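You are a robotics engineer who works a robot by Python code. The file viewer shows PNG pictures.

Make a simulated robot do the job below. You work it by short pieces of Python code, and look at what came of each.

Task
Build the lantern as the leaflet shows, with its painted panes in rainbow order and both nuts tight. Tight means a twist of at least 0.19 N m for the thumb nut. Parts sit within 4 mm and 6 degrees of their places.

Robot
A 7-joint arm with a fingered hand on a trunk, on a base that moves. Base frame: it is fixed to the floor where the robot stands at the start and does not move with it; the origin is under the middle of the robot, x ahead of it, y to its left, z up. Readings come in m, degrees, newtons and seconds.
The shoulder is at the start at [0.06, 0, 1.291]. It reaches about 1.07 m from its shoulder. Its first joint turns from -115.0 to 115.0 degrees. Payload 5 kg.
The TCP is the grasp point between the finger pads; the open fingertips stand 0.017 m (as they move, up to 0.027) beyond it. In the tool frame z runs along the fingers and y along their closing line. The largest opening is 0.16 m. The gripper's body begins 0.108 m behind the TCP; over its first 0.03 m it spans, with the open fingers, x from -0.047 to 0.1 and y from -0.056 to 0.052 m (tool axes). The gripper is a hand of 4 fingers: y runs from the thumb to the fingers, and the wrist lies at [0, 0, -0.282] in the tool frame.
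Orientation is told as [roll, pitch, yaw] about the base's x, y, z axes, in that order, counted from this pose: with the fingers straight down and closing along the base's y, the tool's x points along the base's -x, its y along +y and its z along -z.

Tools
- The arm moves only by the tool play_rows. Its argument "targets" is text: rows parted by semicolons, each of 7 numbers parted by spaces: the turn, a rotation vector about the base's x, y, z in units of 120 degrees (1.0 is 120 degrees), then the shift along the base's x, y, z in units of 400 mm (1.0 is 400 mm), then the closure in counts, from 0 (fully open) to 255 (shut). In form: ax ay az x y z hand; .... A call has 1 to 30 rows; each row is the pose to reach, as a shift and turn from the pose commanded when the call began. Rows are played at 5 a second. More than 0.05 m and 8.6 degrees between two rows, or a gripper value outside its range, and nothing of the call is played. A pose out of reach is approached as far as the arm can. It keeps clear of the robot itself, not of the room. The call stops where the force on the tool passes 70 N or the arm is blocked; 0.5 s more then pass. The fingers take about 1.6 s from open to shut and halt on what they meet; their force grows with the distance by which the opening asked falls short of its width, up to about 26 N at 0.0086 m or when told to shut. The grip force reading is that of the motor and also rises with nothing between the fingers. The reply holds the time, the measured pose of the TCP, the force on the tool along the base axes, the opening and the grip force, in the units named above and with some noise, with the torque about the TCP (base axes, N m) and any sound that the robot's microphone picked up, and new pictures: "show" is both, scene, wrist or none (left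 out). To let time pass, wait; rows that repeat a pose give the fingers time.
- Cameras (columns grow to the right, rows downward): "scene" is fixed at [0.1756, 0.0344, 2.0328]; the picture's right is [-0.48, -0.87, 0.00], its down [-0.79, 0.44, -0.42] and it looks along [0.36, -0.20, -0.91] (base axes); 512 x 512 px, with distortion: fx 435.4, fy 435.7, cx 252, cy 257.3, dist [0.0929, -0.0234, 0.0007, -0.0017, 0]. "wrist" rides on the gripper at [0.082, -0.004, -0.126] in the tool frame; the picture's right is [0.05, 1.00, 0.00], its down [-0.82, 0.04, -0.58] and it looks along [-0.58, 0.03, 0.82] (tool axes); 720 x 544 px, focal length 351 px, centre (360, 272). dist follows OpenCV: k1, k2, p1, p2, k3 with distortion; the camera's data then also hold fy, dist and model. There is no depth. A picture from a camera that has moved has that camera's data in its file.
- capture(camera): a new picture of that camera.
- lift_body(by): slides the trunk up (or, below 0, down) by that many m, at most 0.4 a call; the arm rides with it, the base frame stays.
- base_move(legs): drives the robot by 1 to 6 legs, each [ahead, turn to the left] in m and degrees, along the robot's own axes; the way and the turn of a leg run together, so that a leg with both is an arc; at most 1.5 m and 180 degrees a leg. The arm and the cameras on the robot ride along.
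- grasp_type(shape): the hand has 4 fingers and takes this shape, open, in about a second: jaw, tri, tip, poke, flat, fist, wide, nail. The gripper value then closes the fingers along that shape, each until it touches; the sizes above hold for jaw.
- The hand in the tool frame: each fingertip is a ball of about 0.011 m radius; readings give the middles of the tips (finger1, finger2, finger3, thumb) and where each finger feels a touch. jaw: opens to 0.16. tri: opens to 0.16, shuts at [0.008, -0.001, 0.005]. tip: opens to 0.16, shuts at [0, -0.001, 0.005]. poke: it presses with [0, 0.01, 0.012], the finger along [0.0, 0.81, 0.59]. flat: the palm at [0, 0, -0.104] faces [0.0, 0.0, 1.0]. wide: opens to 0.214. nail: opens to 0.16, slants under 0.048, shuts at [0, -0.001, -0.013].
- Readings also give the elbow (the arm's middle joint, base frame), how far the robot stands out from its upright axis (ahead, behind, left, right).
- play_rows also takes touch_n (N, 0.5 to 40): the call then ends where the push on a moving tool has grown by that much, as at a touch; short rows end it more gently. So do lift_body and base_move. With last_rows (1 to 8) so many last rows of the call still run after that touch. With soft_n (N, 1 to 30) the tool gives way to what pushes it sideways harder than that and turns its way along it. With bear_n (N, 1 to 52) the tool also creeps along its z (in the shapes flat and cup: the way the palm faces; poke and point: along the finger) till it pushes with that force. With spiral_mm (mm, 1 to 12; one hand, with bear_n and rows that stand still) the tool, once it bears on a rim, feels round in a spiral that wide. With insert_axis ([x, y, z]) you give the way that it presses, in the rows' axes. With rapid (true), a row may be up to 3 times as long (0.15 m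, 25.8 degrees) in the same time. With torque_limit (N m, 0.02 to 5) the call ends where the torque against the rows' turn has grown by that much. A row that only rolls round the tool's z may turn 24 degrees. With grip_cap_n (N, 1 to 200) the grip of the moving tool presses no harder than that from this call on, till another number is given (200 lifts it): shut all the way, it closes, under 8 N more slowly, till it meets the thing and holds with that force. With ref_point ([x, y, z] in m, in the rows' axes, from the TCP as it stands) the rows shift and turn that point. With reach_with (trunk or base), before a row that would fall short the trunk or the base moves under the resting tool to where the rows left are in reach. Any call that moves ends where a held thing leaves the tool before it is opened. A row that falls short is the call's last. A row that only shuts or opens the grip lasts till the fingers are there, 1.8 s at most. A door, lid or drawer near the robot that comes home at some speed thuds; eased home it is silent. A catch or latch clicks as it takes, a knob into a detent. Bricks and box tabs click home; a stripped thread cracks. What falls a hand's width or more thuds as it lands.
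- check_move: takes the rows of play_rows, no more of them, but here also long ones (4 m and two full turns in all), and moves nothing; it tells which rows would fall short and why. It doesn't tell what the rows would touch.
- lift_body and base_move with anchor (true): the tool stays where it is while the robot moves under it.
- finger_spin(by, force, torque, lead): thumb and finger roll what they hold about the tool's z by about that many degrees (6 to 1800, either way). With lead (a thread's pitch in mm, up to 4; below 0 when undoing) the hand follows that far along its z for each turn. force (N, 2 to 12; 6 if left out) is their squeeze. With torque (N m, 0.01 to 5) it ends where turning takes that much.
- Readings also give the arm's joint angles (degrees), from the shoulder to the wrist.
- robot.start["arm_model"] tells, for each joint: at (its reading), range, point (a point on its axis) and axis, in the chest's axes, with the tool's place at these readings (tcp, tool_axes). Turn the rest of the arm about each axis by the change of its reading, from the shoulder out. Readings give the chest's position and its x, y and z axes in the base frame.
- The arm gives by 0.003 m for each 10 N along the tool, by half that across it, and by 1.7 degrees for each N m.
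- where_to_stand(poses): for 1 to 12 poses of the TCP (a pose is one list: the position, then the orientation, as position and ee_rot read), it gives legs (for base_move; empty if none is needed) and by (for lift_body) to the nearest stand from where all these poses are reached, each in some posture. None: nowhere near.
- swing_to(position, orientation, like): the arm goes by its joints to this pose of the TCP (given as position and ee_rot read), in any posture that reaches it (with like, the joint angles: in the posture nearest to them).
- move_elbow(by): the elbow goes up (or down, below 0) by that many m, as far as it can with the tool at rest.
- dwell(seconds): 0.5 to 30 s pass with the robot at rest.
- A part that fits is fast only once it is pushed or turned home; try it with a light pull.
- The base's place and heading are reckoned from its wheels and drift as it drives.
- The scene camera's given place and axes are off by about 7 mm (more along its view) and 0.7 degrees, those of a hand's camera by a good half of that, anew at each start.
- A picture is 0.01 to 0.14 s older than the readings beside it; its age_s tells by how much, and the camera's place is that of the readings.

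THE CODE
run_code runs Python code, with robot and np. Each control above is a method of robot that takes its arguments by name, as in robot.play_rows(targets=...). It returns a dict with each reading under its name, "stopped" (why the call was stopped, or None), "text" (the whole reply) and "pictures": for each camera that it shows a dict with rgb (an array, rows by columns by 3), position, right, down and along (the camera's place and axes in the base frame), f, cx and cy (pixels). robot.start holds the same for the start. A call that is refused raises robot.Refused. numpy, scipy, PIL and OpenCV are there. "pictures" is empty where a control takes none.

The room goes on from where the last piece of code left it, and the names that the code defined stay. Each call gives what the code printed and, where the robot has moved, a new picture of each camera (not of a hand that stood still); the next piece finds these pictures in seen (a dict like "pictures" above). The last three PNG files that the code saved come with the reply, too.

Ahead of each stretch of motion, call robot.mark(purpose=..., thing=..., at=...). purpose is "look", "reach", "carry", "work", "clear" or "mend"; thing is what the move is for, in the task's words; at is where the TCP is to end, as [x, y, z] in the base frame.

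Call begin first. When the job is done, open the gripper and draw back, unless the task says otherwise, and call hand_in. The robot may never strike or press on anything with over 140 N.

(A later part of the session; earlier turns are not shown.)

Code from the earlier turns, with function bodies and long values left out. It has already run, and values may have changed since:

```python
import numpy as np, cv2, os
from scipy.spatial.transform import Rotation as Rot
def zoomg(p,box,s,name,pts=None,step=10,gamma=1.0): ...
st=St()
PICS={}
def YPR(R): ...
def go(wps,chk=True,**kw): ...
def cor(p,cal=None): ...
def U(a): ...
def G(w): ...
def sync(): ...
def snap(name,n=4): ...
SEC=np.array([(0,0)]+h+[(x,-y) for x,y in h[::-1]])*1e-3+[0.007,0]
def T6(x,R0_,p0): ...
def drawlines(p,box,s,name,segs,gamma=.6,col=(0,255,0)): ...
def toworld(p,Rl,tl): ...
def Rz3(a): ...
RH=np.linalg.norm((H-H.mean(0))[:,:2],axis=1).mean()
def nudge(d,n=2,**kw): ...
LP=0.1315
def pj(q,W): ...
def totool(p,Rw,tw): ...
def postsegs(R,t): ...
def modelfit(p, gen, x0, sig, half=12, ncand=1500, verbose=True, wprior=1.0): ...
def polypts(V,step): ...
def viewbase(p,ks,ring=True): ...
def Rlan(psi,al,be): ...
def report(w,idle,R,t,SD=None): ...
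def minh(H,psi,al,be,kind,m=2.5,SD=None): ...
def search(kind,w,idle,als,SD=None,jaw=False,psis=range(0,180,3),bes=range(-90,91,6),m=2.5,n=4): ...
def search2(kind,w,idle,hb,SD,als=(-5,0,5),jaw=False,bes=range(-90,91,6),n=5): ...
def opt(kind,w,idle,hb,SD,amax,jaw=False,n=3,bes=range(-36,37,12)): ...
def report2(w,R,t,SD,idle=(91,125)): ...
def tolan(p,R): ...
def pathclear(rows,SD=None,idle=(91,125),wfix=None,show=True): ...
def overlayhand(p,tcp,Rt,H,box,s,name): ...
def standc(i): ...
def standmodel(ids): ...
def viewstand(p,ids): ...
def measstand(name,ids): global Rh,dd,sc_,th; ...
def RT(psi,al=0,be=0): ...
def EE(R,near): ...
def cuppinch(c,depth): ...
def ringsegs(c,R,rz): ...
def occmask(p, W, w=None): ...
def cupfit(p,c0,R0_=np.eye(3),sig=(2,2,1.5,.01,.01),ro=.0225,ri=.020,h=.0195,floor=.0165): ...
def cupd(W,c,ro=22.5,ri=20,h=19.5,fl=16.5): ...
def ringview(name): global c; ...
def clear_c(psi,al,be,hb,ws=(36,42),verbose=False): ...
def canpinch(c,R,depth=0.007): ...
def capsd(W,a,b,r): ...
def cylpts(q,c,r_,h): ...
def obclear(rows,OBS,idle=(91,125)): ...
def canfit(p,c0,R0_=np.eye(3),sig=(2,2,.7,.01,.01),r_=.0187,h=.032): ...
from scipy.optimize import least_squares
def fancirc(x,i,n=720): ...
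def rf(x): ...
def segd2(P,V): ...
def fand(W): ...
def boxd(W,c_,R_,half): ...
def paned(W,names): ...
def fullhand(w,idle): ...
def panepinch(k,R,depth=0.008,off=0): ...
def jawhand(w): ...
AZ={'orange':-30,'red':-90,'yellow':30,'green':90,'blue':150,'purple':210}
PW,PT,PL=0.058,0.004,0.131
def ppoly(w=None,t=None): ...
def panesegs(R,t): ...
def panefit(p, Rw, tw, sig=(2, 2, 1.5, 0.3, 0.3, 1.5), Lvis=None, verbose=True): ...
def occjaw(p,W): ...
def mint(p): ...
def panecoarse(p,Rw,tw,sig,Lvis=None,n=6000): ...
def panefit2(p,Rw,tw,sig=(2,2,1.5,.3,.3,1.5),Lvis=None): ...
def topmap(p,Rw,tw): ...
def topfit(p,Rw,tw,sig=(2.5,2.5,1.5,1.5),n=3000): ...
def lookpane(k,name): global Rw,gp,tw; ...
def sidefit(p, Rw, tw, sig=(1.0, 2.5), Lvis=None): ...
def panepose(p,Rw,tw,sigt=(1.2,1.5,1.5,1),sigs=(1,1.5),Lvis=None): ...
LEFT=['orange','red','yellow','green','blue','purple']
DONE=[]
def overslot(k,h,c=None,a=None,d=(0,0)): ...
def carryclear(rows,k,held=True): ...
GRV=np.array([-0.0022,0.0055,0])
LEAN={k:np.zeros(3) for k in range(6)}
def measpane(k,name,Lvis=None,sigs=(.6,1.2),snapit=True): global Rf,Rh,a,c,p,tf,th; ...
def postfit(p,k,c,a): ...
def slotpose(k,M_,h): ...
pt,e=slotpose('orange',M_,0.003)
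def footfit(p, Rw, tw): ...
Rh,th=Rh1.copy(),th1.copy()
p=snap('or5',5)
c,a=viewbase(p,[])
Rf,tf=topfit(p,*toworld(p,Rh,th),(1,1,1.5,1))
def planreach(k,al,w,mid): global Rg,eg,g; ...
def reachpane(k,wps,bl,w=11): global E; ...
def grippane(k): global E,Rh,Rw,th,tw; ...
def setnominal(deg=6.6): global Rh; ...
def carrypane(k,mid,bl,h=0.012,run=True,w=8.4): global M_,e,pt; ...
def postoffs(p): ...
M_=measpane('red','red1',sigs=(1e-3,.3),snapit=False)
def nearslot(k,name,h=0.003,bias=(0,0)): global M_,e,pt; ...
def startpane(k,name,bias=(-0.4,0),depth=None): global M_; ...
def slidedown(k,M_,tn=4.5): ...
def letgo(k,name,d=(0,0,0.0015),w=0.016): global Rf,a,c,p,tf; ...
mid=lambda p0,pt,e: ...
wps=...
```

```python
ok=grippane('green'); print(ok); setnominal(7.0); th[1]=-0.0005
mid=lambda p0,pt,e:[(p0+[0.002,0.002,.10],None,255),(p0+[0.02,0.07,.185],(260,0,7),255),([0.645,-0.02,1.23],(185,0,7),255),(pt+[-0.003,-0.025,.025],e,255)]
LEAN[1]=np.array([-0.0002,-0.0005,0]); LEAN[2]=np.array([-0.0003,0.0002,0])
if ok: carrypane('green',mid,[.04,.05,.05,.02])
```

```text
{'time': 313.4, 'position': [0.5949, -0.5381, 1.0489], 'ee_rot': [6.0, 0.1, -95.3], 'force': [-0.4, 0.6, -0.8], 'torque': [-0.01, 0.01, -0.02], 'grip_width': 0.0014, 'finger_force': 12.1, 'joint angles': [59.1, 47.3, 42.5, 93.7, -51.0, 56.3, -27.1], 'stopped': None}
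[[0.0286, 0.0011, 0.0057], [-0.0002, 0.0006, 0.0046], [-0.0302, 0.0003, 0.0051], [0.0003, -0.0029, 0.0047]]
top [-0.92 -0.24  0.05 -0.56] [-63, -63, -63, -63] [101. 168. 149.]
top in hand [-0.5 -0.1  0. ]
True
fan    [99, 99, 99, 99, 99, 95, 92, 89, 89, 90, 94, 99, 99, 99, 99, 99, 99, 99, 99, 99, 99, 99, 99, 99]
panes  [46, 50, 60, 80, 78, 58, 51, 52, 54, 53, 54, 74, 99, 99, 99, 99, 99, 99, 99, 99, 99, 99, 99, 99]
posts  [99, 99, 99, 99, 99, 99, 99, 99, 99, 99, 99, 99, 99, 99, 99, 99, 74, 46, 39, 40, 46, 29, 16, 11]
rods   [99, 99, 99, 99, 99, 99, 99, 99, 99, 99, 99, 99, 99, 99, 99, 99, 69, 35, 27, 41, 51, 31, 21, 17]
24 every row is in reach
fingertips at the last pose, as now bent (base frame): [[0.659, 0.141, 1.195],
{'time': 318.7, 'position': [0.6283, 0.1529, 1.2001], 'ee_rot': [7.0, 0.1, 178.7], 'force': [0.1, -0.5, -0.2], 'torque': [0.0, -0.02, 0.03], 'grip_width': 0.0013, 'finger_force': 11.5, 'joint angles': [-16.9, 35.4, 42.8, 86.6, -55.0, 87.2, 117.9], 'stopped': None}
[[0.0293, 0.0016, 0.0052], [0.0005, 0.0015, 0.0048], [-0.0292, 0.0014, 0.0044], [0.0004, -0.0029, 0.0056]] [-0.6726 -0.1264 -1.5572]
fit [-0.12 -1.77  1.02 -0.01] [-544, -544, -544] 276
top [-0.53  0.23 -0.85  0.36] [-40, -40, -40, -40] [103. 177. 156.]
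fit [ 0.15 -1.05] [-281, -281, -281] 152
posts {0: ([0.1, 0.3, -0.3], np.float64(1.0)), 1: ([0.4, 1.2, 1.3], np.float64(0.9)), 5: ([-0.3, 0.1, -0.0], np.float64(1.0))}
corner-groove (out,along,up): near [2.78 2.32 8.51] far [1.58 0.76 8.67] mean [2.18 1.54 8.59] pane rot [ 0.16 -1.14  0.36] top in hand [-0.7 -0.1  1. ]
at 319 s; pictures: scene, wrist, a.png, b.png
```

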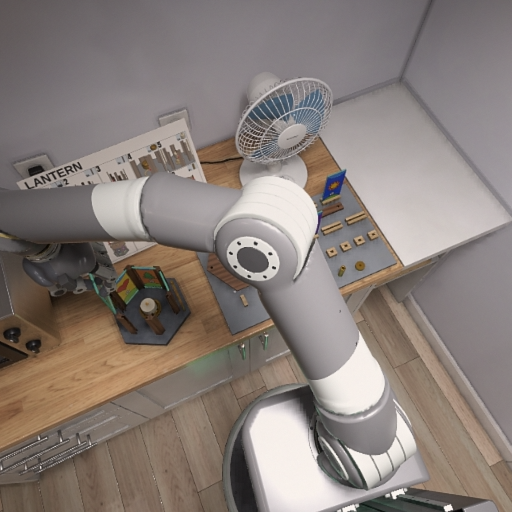

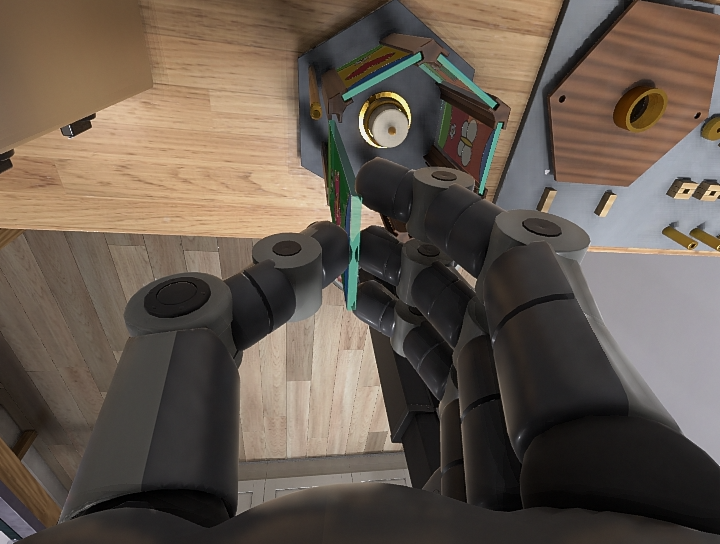

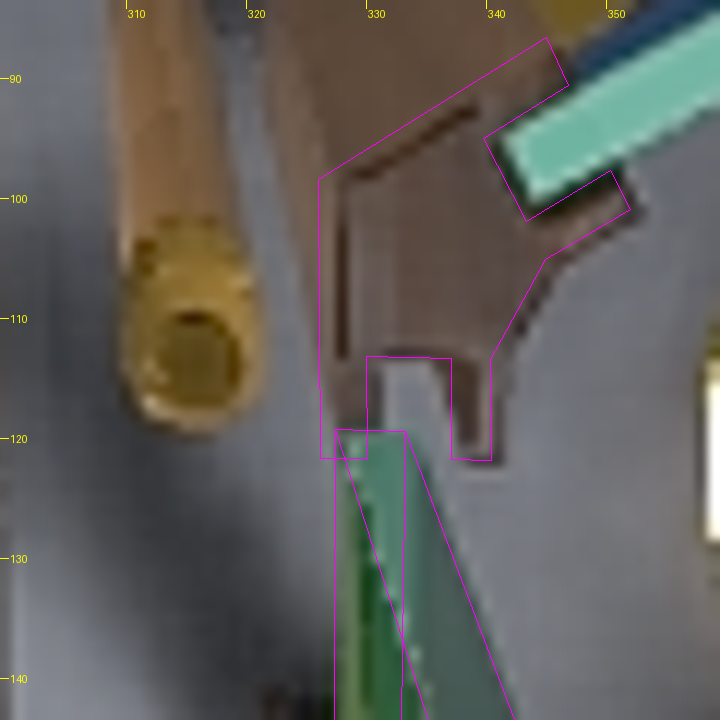

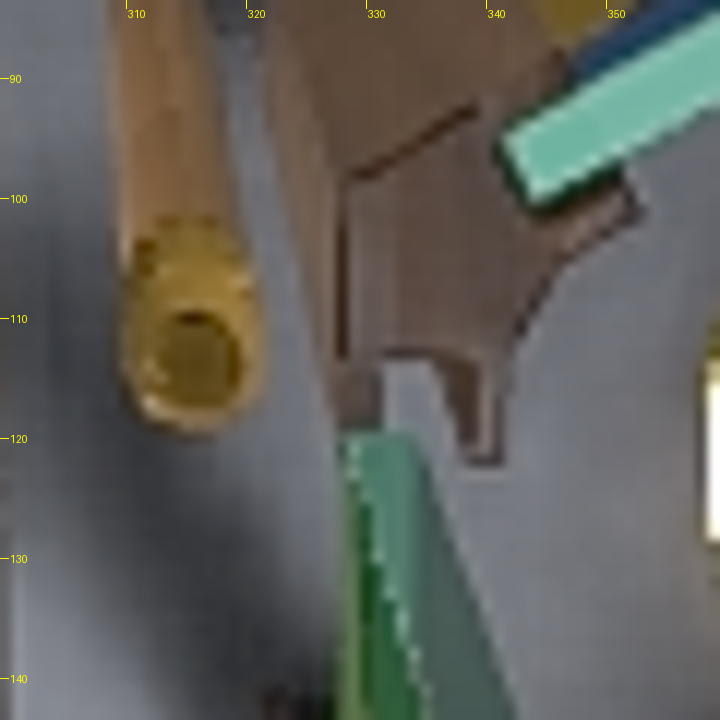

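```python
drawlines(p,(325,180,385,325),7,'a.png',panesegs(Rf,tf)[:1],col=(255,0,255),gamma=.9)
def postfit_e(p,k,c,a):
    f=postfit0(p,k,c,a)
    if f is None: return None
    R0_=Rz3(a+60*k); t0=c+RH*U(a+60*k)+[0,0,LP]; q=cor(p)
    P,T=polypts(np.c_[SEC,np.zeros(len(SEC))],0.0005); W=P@R0_.T+t0; vis=~occjaw(p,W)
    if 'pane' in p:
        Rw_,tw_=p['pane']; d=q['position']-W; s=np.linspace(0,1,400); Q=((W[:,None]+d[:,None]*s[None,:,None])-tw_)@Rw_
        vis&=~((np.abs(Q[...,0])<PT/2+.0007)&(np.abs(Q[...,1])<PW/2+.0007)&(Q[...,2]<0)&(Q[...,2]>-PL-.0005)).any(1)
    P,T=P[vis],T[vis]
    def gen(x): R=Rz3(a+60*k+x[2]); return P@R.T+t0+np.r_[x[:2],0]*1e-3,T@R.T
    x=modelfit(p,gen,np.zeros(3),(1.2,1.2,1.5),half=8,ncand=800,verbose=False); return Rz3(a+60*k+x[2]),t0+np.r_[x[:2],0]*1e-3,x,vis.mean()
postfit0=postfit
f=postfit_e(p,1,c,a); print(f[2]); drawlines(p,(300,84,360,144),12,'b.png',postsegs(*f[:2])[:1],col=(255,0,255),gamma=.8)
```

```text
[ 0.1488  0.4603 -0.1997]
at 319 s; pictures: a.png, b.png
```

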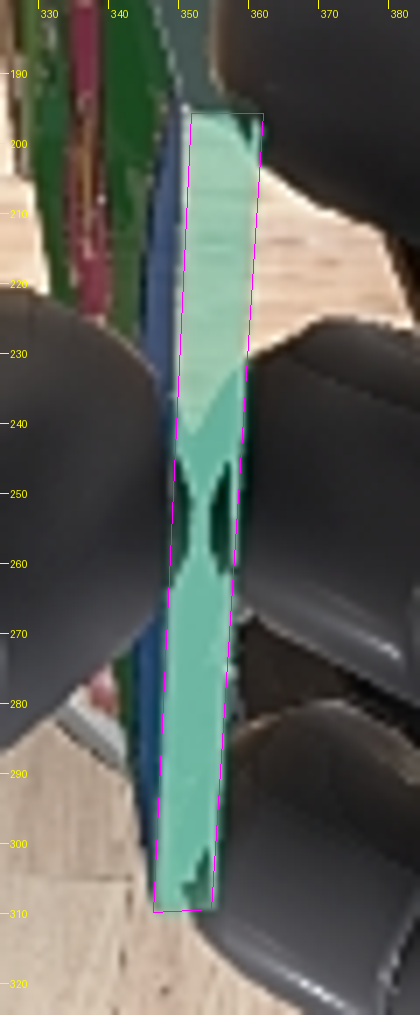

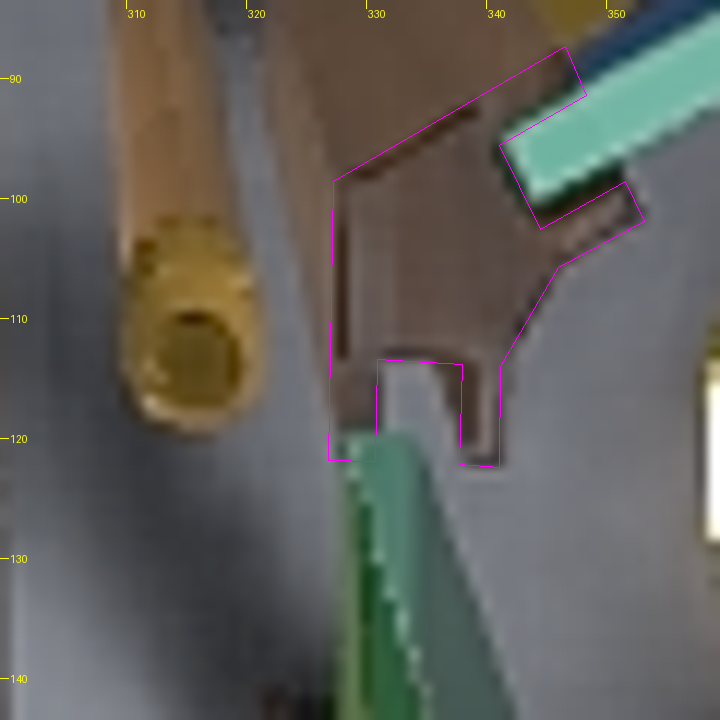

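```python
postfit=postfit_e; LEAN[2]=LEAN[1]+[-0.0006,0.0005,0]
M_=measpane('green','green1',sigs=(1e-3,.3),snapit=False)
nearslot('green','green2',bias=(0.1,0))
```

```text
fit [-0.12 -1.77  1.02 -0.01] [-544, -544, -544] 276
top [-0.06  0.2  -0.35 -0.02] [-40, -40, -40, -40] [103. 177. 156.]
fit [-0.  0.] [-282, -282, -282] 153
posts {0: ([-0.1, -0.1, 0.9], np.float64(1.0)), 1: ([0.1, 0.5, -0.2], np.float64(0.9)), 5: ([-0.5, 0.1, 1.7], np.float64(1.0))}
corner-groove (out,along,up): near [3.35 2.29 8.17] far [2.54 0.22 8.33] mean [2.94 1.26 8.25] pane rot [ 0.16 -1.14  0.34] top in hand [-0.9 -0.1  1.3]
[ 0.8645 -0.251  -5.2205] [177.9046   0.1417   8.0499]
[-0.8134 -0.0269 -1.375 ] [177.8879   0.347    8.0537] [-0.6, 0.0, -0.2]
fit [-0.62 -1.74  0.39  0.  ] [-547, -547, -547] 276
top [-0.06  0.23 -0.27  0.11] [-50, -50, -50, -50] [103. 176. 155.]
fit [-0.   -0.19] [-280, -280, -280] 153
posts {0: ([0.0, 0.2, 0.1], np.float64(1.0)), 1: ([0.1, 0.4, 0.3], np.float64(0.9)), 5: ([-0.3, 0.3, 1.8], np.float64(1.0))}
corner-groove (out,along,up): near [0.58 1.07 2.09] far [ 0.44 -1.    1.88] mean [0.51 0.03 1.98] pane rot [-0.21 -0.19 -0.36] top in hand [-1.1 -0.   1.6]
at 319 s; pictures: scene, wrist, a.png, b.png
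```

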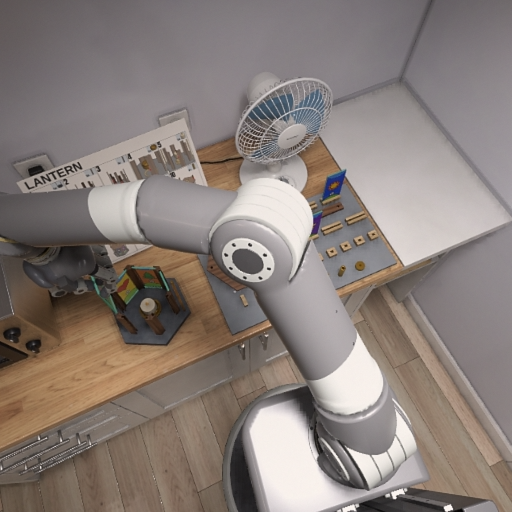

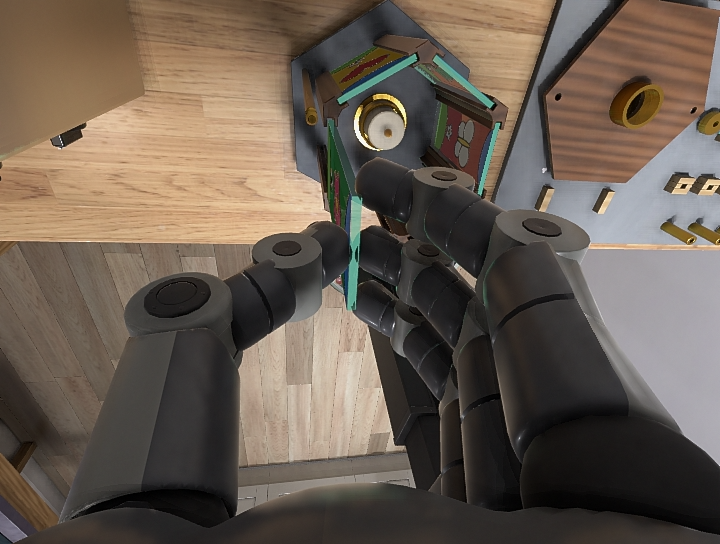

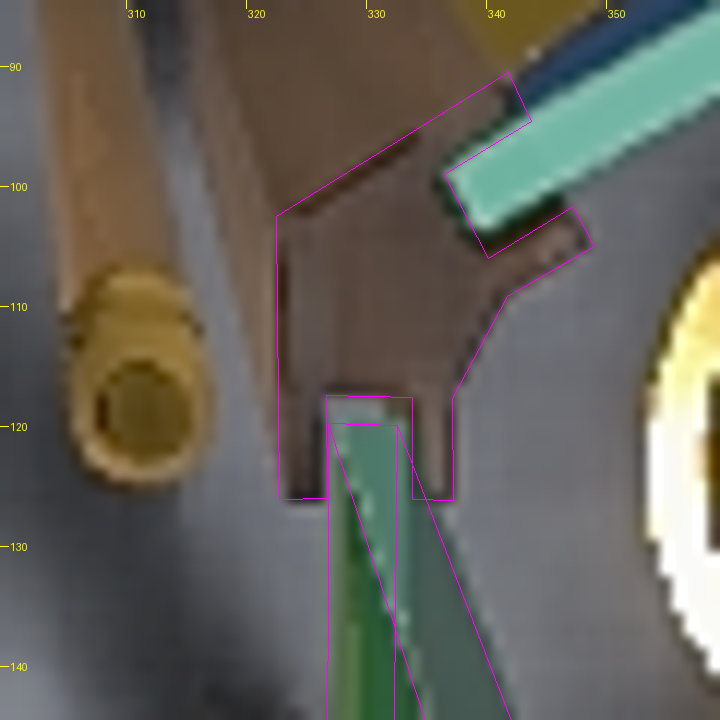

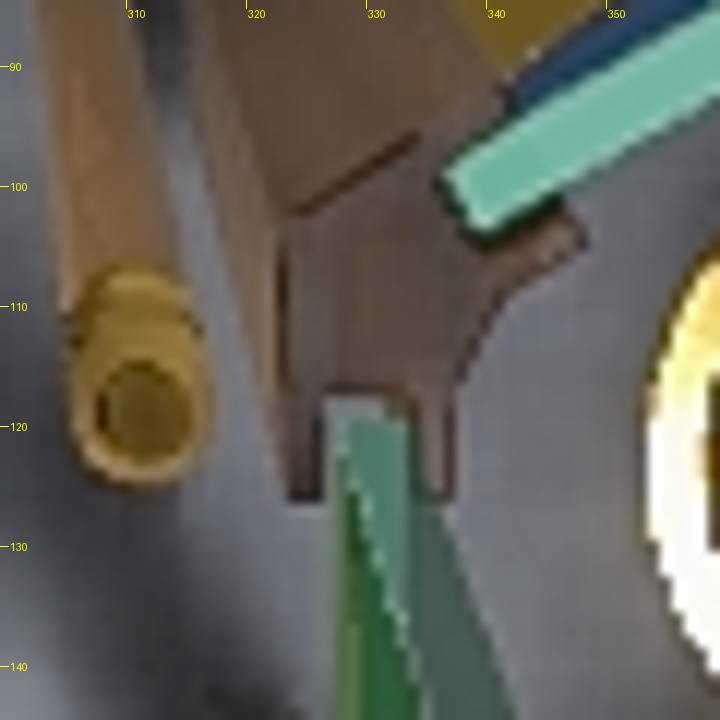

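```python
r=startpane('green','green3',(-0.55,0.0))
if not r['stopped'] and M_['m'][2]<-4:
    if slidedown('green',M_): letgo('green','green4')
```

```text
moved [ 1.9  0.9 -8.3] [-0.1, -0.1, -0.1] 11.2 None None
[[0.0296, 0.0014, 0.0061], [-0.0002, 0.0015, 0.0047], [-0.0289, 0.0007, 0.0045], [0.0, -0.0035, 0.0048]] [-0.03, -0.03, 0.03]
fit [ 0.9  -1.24  0.96  0.03] [-527, -527, -527] 276
top [ 0.02  0.   -0.01 -0.02] [-50, -50, -50, -50] [101. 174. 153.]
fit [0.   0.11] [-275, -275, -275] 153
posts {0: ([-0.1, 0.5, 0.5], np.float64(1.0)), 1: ([0.4, 0.8, 0.3], np.float64(0.8)), 5: ([-0.4, 0.6, 1.2], np.float64(1.0))}
corner-groove (out,along,up): near [ 0.32  0.78 -6.75] far [ 0.15 -1.28 -7.03] mean [ 0.23 -0.25 -6.89] pane rot [-0.28 -0.06 -0.33] top in hand [-1.1 -0.1  1.6]
down 0.1041954667901104 [-0.3912  0.1199]
{'time': 325.9, 'position': [0.6301, 0.1522, 1.0804], 'ee_rot': [8.0, 0.2, 177.9], 'force': [-0.3, 0.9, -0.7], 'torque': [0.02, -0.02, 0.0], 'grip_width': 0.001, 'finger_force': 12.1, 'joint angles': [-18.7, 44.6, 40.5, 91.4, -59.0, 74.7, 130.2], 'stopped': None}
[[0.029, 0.0004, 0.0056], [-0.0003, 0.0013, 0.0055], [-0.0292, 0.001, 0.0051], [-0.0004, -0.0027, 0.0042]] [-1.3351  0.8917  1.4859]
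326.8 0.0134 [-0.2, 0.9, 0.2] None None
fit [-0.16 -0.4   0.36  0.03] [-335, -335, -335] 276
top [ 0.22  0.66 -0.97  0.16] [-58, -58, -58, -58] [ 98. 174. 152.]
top (out,along,up) [ 62.7   0.7 130. ]
fit [-0.16 -0.4   0.36  0.03] [-335, -335, -335] 276
{0: ([-0.5, -0.5, 0.6], 1.0), 1: ([-0.4, -0.2, -0.0], 1.0), 2: ([-0.6, 0.1, 2.7], 0.9), 5: ([-0.9, -0.9, 0.9], 1.0)}
at 327 s; pictures: scene, wrist, b.png, a.png
```

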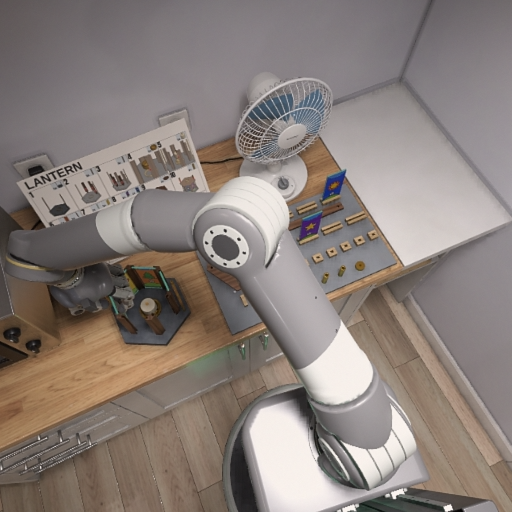

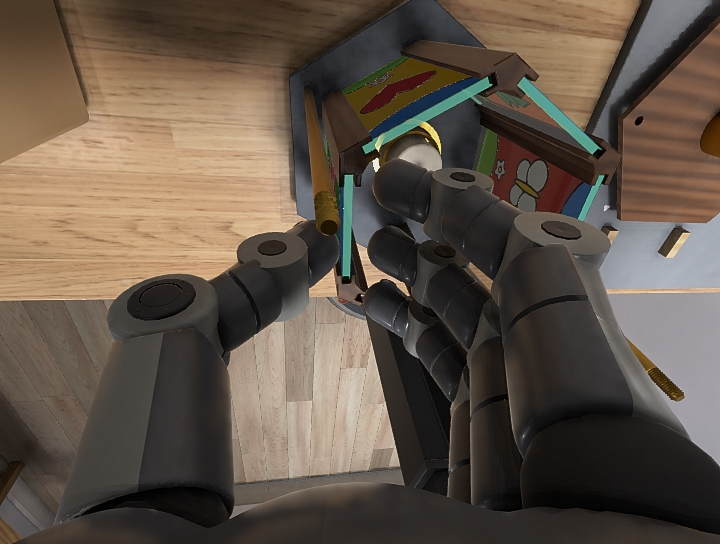

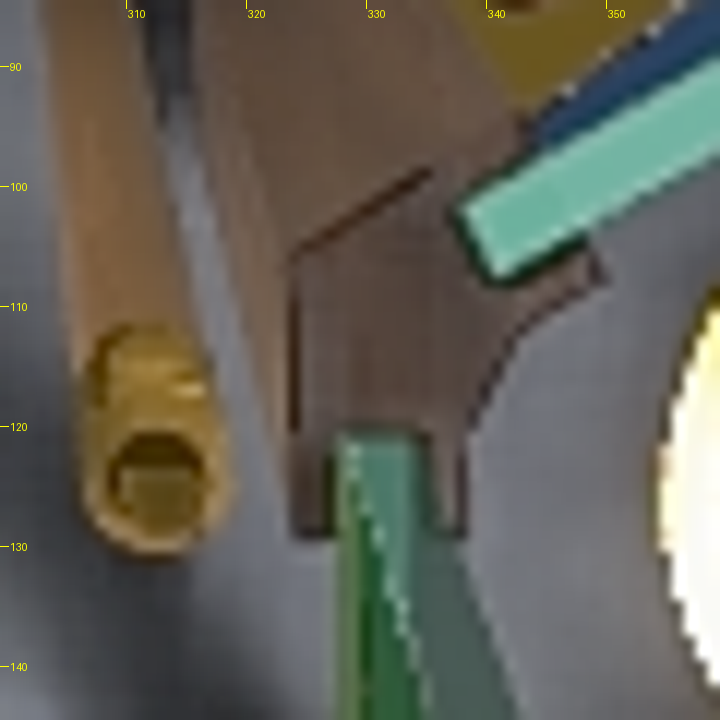

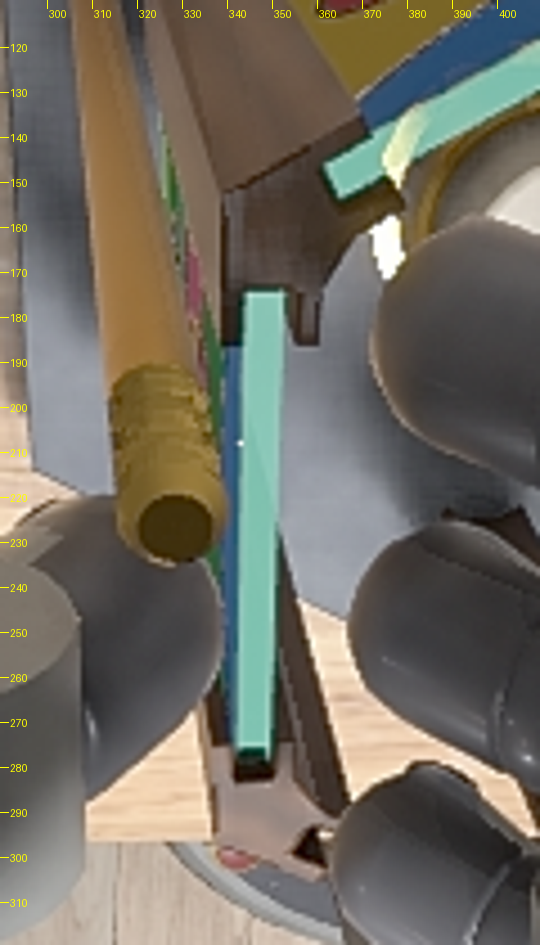

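```python
LEFT.remove('green'); DONE.append('green')
wps=planreach('blue',-7,0.016,lambda g,e:[(st.p+[-0.004,-0.006,.045],None,G(.016)),([0.635,0.06,1.18],(195,0,8),G(.016)),([0.64,-0.30,1.16],(262,0,7),G(.016))])
reachpane('blue',wps,[.015,.04,.06,.035,.012])
```

```text
fan    [99, 99, 99, 99, 99, 99, 99, 99, 99, 99, 99, 99, 92, 79, 70, 62, 54, 48, 36, 23, 15, 11]
panes  [99, 99, 99, 99, 99, 99, 99, 99, 99, 99, 99, 99, 99, 99, 88, 81, 77, 74, 51, 30, 19, 12]
posts  [16, 26, 44, 65, 90, 99, 99, 99, 99, 99, 99, 99, 99, 99, 99, 99, 99, 99, 99, 99, 99, 99]
rods   [24, 25, 30, 31, 40, 36, 44, 47, 67, 90, 99, 99, 99, 99, 99, 99, 99, 99, 99, 99, 99, 99]
{'time': 331.7, 'position': [0.6885, -0.5115, 1.0728], 'ee_rot': [7.0, -0.3, -94.9], 'force': [0.3, 0.7, -1.0], 'torque': [0.01, 0.0, 0.0], 'grip_width': 0.0161, 'finger_force': 0.0, 'joint angles': [51.3, 54.0, 48.2, 81.3, -60.1, 66.4, -22.7], 'stopped': None}
None
top [0.4  0.66 1.24 0.29] [-70, -70, -70, -70] [ 93. 160. 140.]
top [ 0.686  -0.5145  1.0497] hand-target tool [  1.7   4.7 -23.9] yaw 265.2 pane 175.2
at 332 s; pictures: scene, wrist, a.png
```

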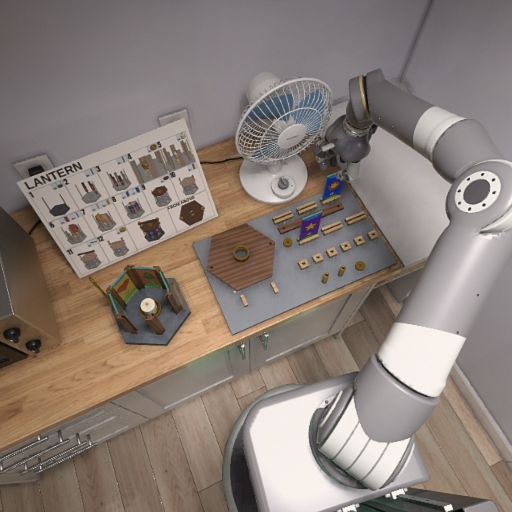

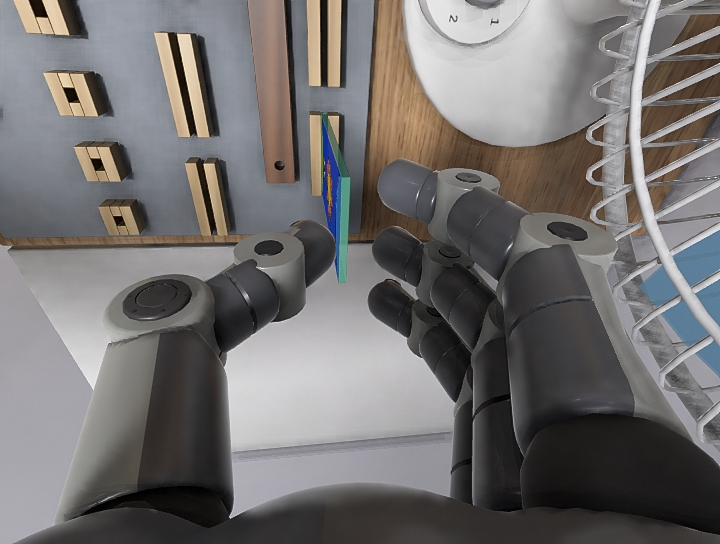

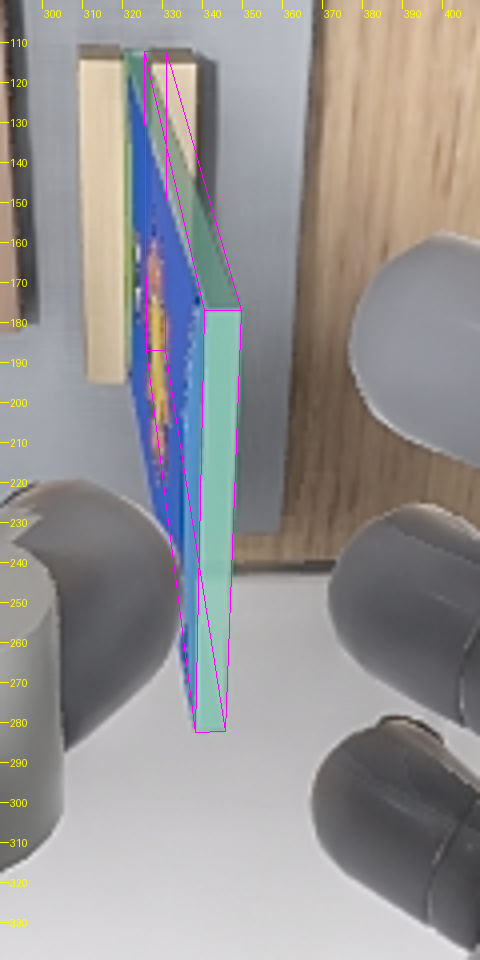

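```python
ok=grippane('blue'); print(ok); setnominal(7.9); th[1]=-0.0002
mid=lambda p0,pt,e:[(p0+[-0.002,0,.03],None,255),(p0+[-0.03,0.02,.10],(265,0,7.5),255),([0.65,-0.40,1.225],(265,0,7.9),255),([0.63,0.03,1.23],(250,0,7.9),255),(pt+[0.008,-0.012,.025],e,255)]
LEAN[2]=np.array([-0.0003,0.0003,0]); LEAN[3]=np.array([-0.0002,0.0001,0])
if ok: carrypane('blue',mid,[.012,.03,.05,.04,.018])
```

```text
{'time': 334.1, 'position': [0.6861, -0.5149, 1.0478], 'ee_rot': [7.0, -0.3, -94.9], 'force': [-0.2, -0.4, 0.1], 'torque': [0.0, 0.03, 0.01], 'grip_width': 0.001, 'finger_force': 11.6, 'joint angles': [51.0, 55.8, 46.9, 81.8, -60.5, 63.6, -21.4], 'stopped': None}
[[0.0301, 0.0013, 0.0039], [-0.0001, 0.0011, 0.005], [-0.0274, 0.0016, 0.0046], [0.0003, -0.0026, 0.0057]]
top [-2.48  1.41 -4.26 -0.06] [-63, -65, -65, -69] [ 92. 164. 144.]
top in hand [-2.1  0.9  4.5]
True
fan    [17, 16, 18, 27, 39, 49, 56, 63, 71, 80, 91, 99, 99, 99, 99, 99, 99, 99, 99, 99, 99, 99, 99]
panes  [85, 89, 97, 85, 64, 49, 47, 50, 52, 51, 65, 95, 99, 99, 99, 99, 99, 99, 99, 99, 99, 99, 99]
posts  [99, 99, 99, 99, 99, 99, 99, 99, 99, 99, 99, 99, 99, 99, 95, 60, 37, 37, 36, 37, 30, 17, 11]
rods   [99, 99, 99, 99, 99, 99, 99, 99, 99, 99, 99, 99, 99, 99, 99, 71, 54, 34, 21, 31, 56, 73, 80]
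23 every row is in reach
fingertips at the last pose, as now bent (base frame): [[0.599, 0.143, 1.2], [
{'time': 339.2, 'position': [0.5745, 0.1245, 1.207], 'ee_rot': [7.7, 0.2, -121.3], 'force': [-0.2, -0.1, -1.6], 'torque': [0.02, 0.01, 0.0], 'grip_width': 0.001, 'finger_force': 12.3, 'joint angles': [-0.4, 25.3, 58.6, 106.0, -53.4, 72.9, 69.9], 'stopped': None}
[[0.03, 0.0015, 0.0045], [-0.0002, 0.002, 0.0047], [-0.0285, 0.0017, 0.0044], [0.0003, -0.0014, 0.0053]] [-0.1278 -0.0339  2.4965]
fit [ 0.28 -0.57  0.86  0.05] [-520, -520, -520] 276
top [-1.25  0.35 -0.49  0.84] [-75, -75, -75, -75] [110. 187. 163.]
fit [0.38 0.5 ] [-221, -221, -221] 148
posts {0: ([0.0, -0.4, -0.0], np.float64(1.0)), 1: ([-0.1, -0.0, 1.0], np.float64(1.0)), 2: ([0.6, -0.3, -0.0], np.float64(0.9))}
corner-groove (out,along,up): near [-0.41  1.28 13.03] far [-1.08 -0.3  13.24] mean [-0.74  0.49 13.14] pane rot [0.2  0.42 0.85] top in hand [-2.4  1.   5.2]
at 339 s; pictures: scene, wrist, a.png, b.png
```

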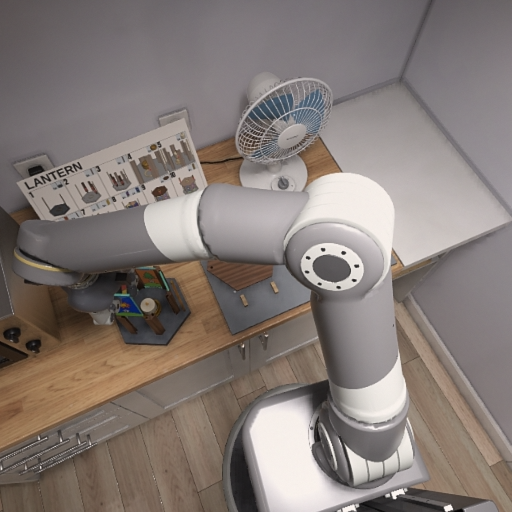

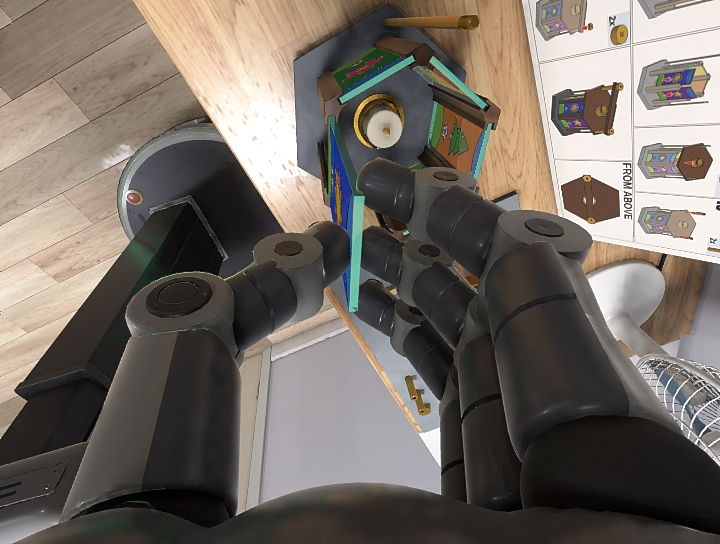

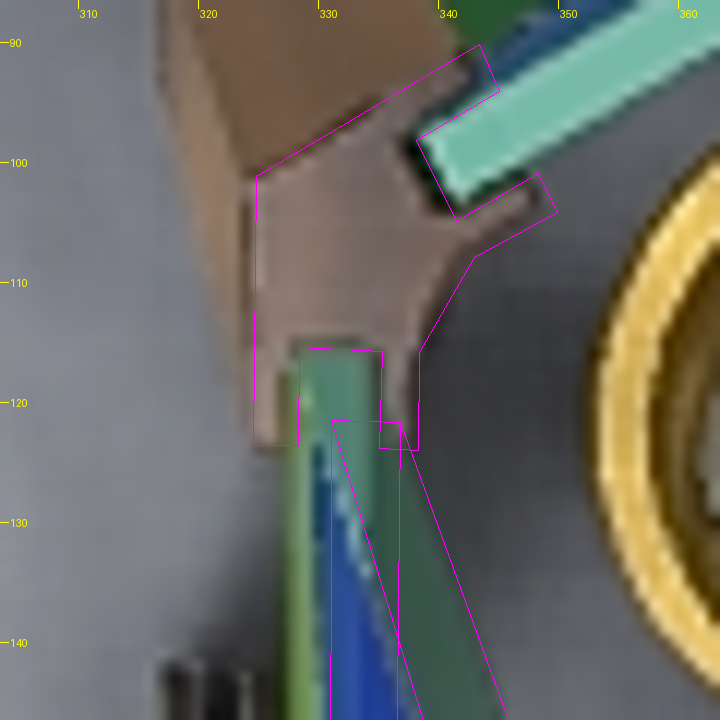

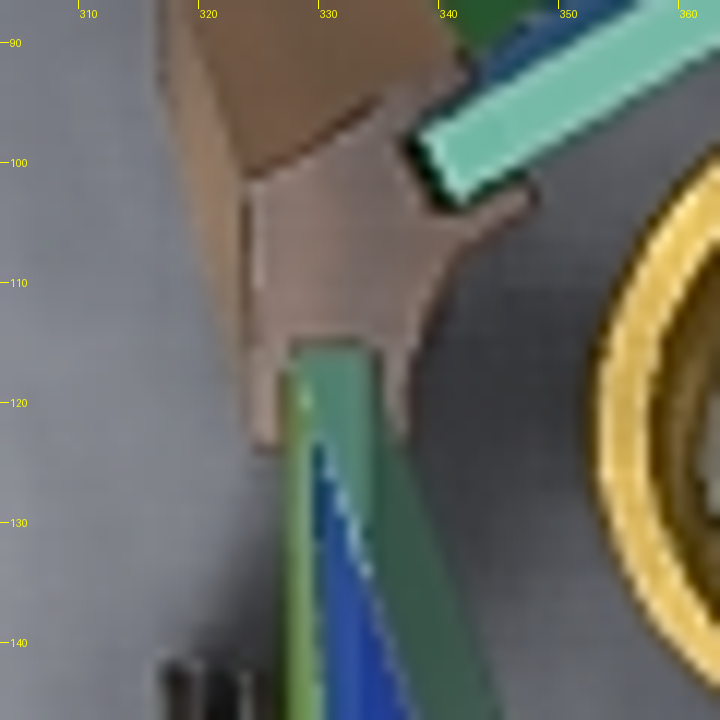

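```python
Rf,tf=topfit(p,*toworld(p,Rh,np.array([0.001,0.0005,-0.001])),(1,1,1.0,1))
print(totool(p,Rf,tf)[1]*1e3)
def footto(p,Rf,tf,uv):
    q=cor(p); f=lambda x:(lambda R,t:pj(q,t+R@[0,-PW/2,-PL])-uv)(*T6(np.r_[0,0,0,x,0],Rf,tf)); x=least_squares(f,[0.,0.]).x; print('tilt change',x.round(2)); return T6(np.r_[0,0,0,x,0],Rf,tf)
Rf,tf=footto(p,Rf,tf,np.array([331.3,115.4])); print(-totool(p,Rf,tf)[0][:,2])
drawlines(p,(310,100,390,325),4.6,'a.png',panesegs(Rf,tf),col=(255,0,255),gamma=.8); zoomg(p,(310,100,390,325),4.6,'b.png',gamma=.8)
zoomg(PICS['g_blue'],(305,100,385,325),4.6,'c.png',gamma=.8)
```

```text
top [-0.22  0.86  0.17 -0.2 ] [-73, -73, -73, -73] [110. 187. 163.]
[ 0.1391  0.7388 -1.1473]
tilt change [-1.23 -0.63]
[ 0.015  -0.1397  0.9901]
at 339 s; pictures: a.png, b.png, c.png
```

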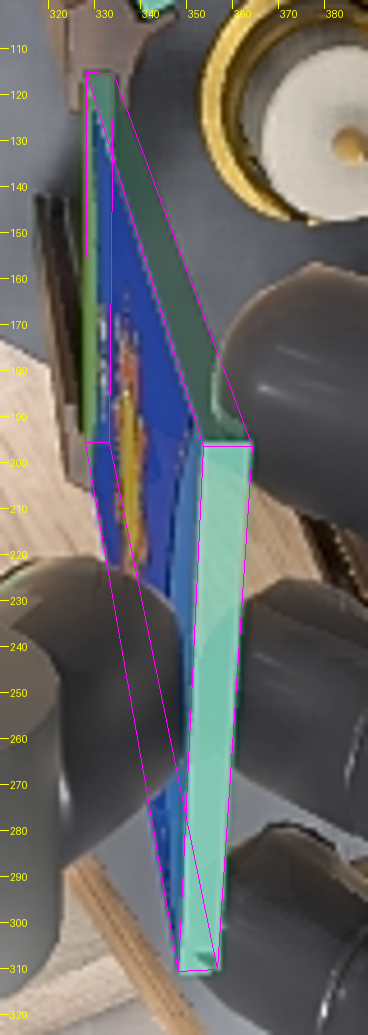

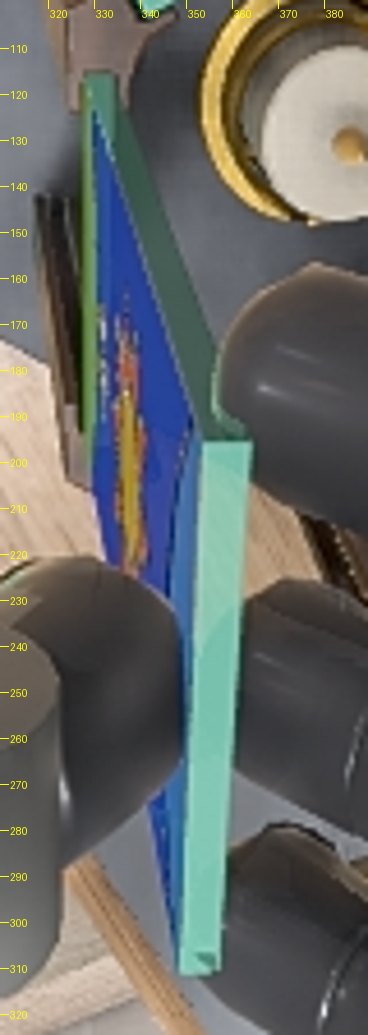

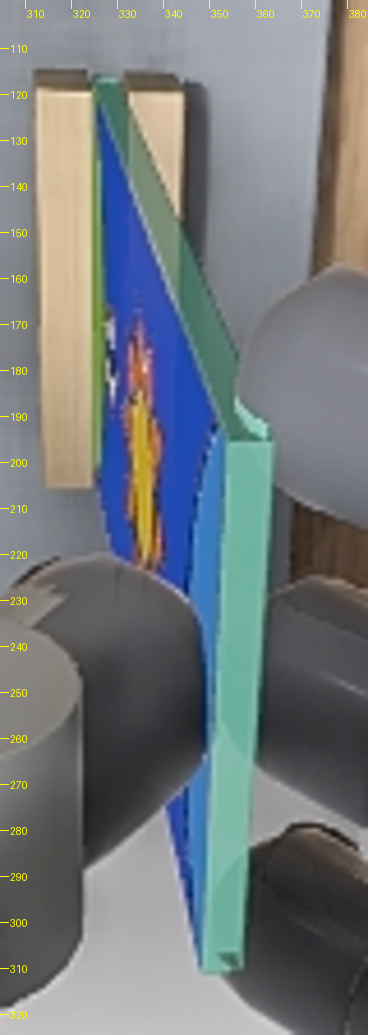

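```python
def pinpane(p,Rf,tf,near,far,foot):
    q=cor(p); obs=np.array([near,far,foot]); L=np.array([[0,-PW/2,0],[0,PW/2,0],[0,-PW/2,-PL]])
    f=lambda x:np.r_[((lambda R,t:pj(q,L@R.T+t))(*T6(x,Rf,tf))-obs).ravel()/.3,x/[2,2,3,1,2,1]]; s=least_squares(f,np.zeros(6)); print('pin',s.x.round(2),(s.fun[:6]*.3).round(1)); return T6(s.x,Rf,tf)
def rel(k,p,Rf,tf,shift=(0,0)):
    global Rh,th
    Rh,th=totool(p,Rf,tf); p['pane']=(Rf,tf); kn=((AZ[k]-30)//60)%6; kf=(kn+1)%6; Rs=Rz3(a+AZ[k]); Rn_,tn_=postfit(p,kn,c,a)[:2]; tn_=tn_+Rs@np.r_[shift,0]*1e-3; gn=tn_+Rn_@GRV
    dn=tn_-(c+RH*U(a+60*kn)+[0,0,LP])-LEAN[kn]; gf=c+RH*U(a+60*kf)+[0,0,LP]+Rz3(a+60*kf)@(GRV*[1,-1,1])+LEAN[kf]+dn
    bn=tf+Rf@[0,-PW/2,-PL]; bf=tf+Rf@[0,PW/2,-PL]; en=Rs.T@(bn-gn)*1e3; ef=Rs.T@(bf-gf)*1e3; m=(en+ef)/2
    print('near',en.round(2),'far',ef.round(2),'mean',m.round(2),'pane rot',Rot.from_matrix(Rs.T@Rf).as_rotvec(degrees=True).round(2),'top in hand',(th*1e3).round(1))
    u=pj(cor(p),bn).round().astype(int); box=(u[0]-30,u[1]-35,u[0]+30,u[1]+25)
    drawlines(p,box,12,'a.png',panesegs(Rf,tf)+postsegs(Rn_,tn_)[:1],col=(255,0,255),gamma=.8); zoomg(p,box,12,'b.png',gamma=.8)
    return dict(en=en,ef=ef,m=m,Rs=Rs,gn=gn,gf=gf)
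Rf,tf=pinpane(p,Rf,tf,(358.9,195.3),(352.7,310.8),(331.3,115.8)); M_=rel('blue',p,Rf,tf,(0.6,-0.2))
def nearslot2(k,name,h=0.003,bias=(0,0)):
    global M_,pt,e,p,c,a,Rf,tf
    pt,e=slotpose(k,M_,h); pt=pt+M_['Rs']@np.r_[bias,0]*1e-3; print((pt-st.p)*1e3,e)
    r=go([(pt,e,255)],acc=0.006,chk=False); sync(); print((st.p-pt)*1e3,YPR(st.R),r['force'])
    p=snap(name,6); c,a=viewbase(p,[]); Rf,tf=toworld(p,Rh,th); M_=rel(k,p,Rf,tf)
nearslot2('blue','blue2')
```

```text
pin [ 0.14 -0.76  0.79  0.38  0.06  0.11] [ 0.  0. -0. -0. -0. -0.]
near [ 1.53 -3.75 20.54] far [ 0.95 -5.32 19.89] mean [ 1.24 -4.54 20.21] pane rot [-0.64 -0.15  0.76] top in hand [ 0.9  0.7 -2. ]
[ -0.8893  -3.0828 -17.1959] [238.1764  -0.4754   7.9661]
[ 0.1024 -3.1025 -2.4124] [-121.7329   -0.3531    8.1949] [0.2, -0.3, -0.9]
fit [ 0.54 -1.51  0.82  0.11] [-499, -499, -499] 276
near [-1.8   2.19  0.69] far [-1.82  0.62  0.57] mean [-1.81  1.41  0.63] pane rot [-0.12  0.23  0.22] top in hand [ 0.9  0.7 -2. ]
at 340 s; pictures: scene, wrist, a.png, b.png
```

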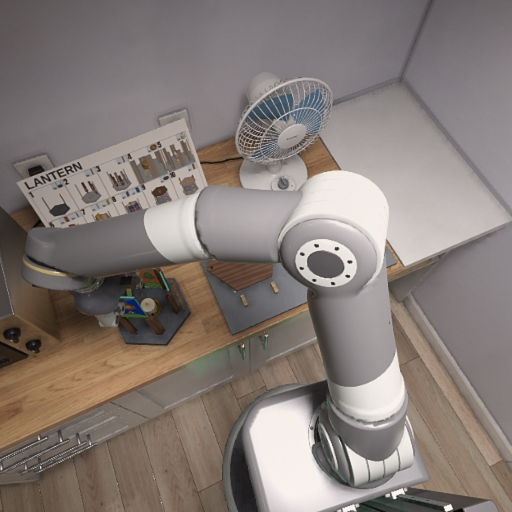

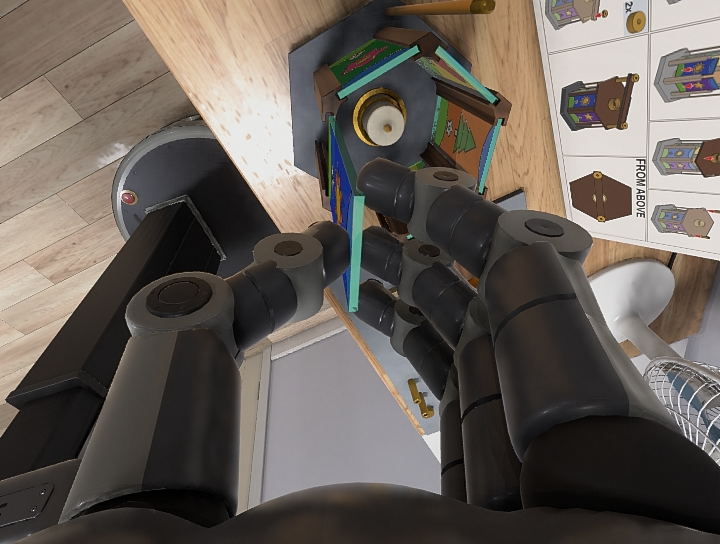

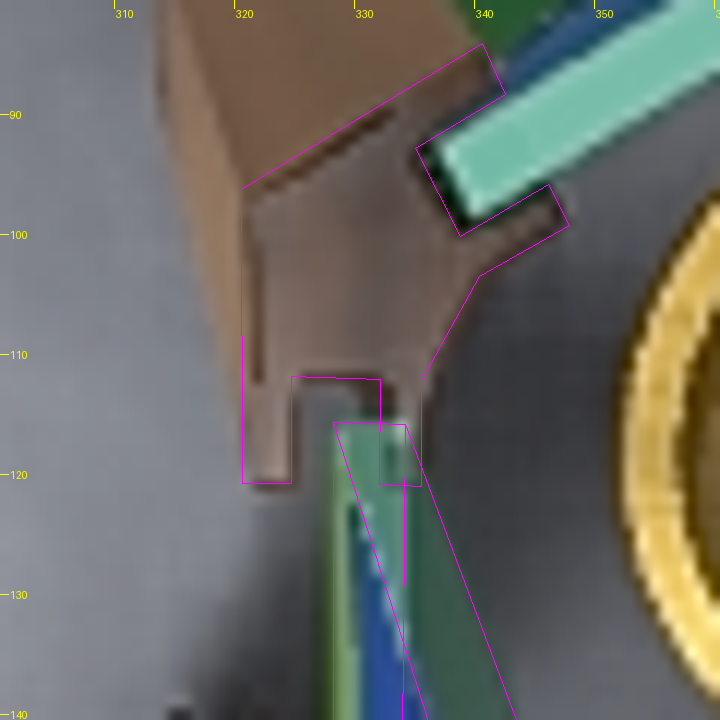

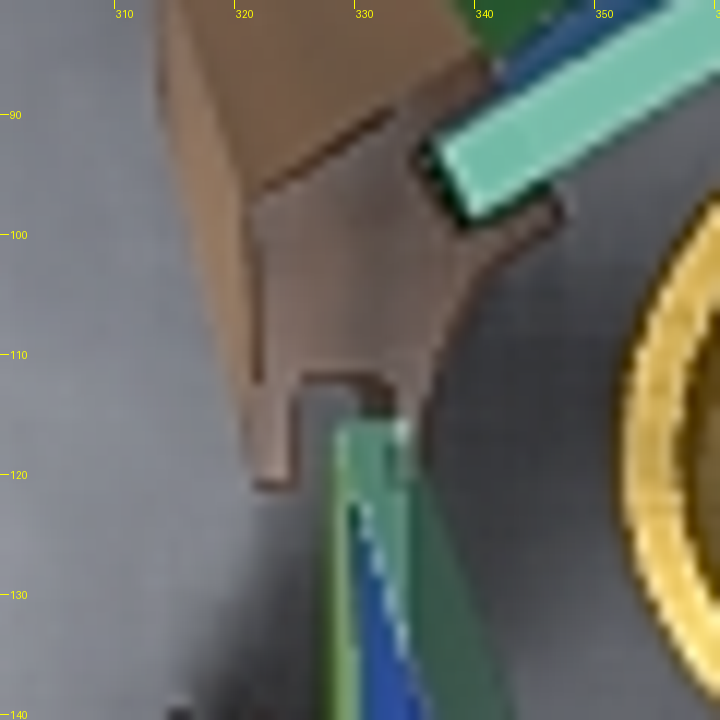

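```python
d=M_['Rs']@np.array([1.45,-1.0,0]); d[2]=1.2
nudge(d,n=1)
p=snap('blue3',6); c,a=viewbase(p,[]); Rf,tf=toworld(p,Rh,th); M_=rel('blue',p,Rf,tf)
```

```text
asked [-0.7  1.6  1.2] moved [-0.3  2.8  1.2] [-1.8, 26.3, 57.0, 107.5, -54.5, 71.0, 72.7] [-0.4, 0.2, -0.5] None
fit [ 0.72 -1.1   1.13  0.07] [-501, -501, -501] 276
near [-0.47  0.6   1.56] far [-0.47 -0.97  1.48] mean [-0.47 -0.18  1.52] pane rot [-0.08  0.32  0.18] top in hand [ 0.9  0.7 -2. ]
at 341 s; pictures: scene, wrist, a.png, b.png
```

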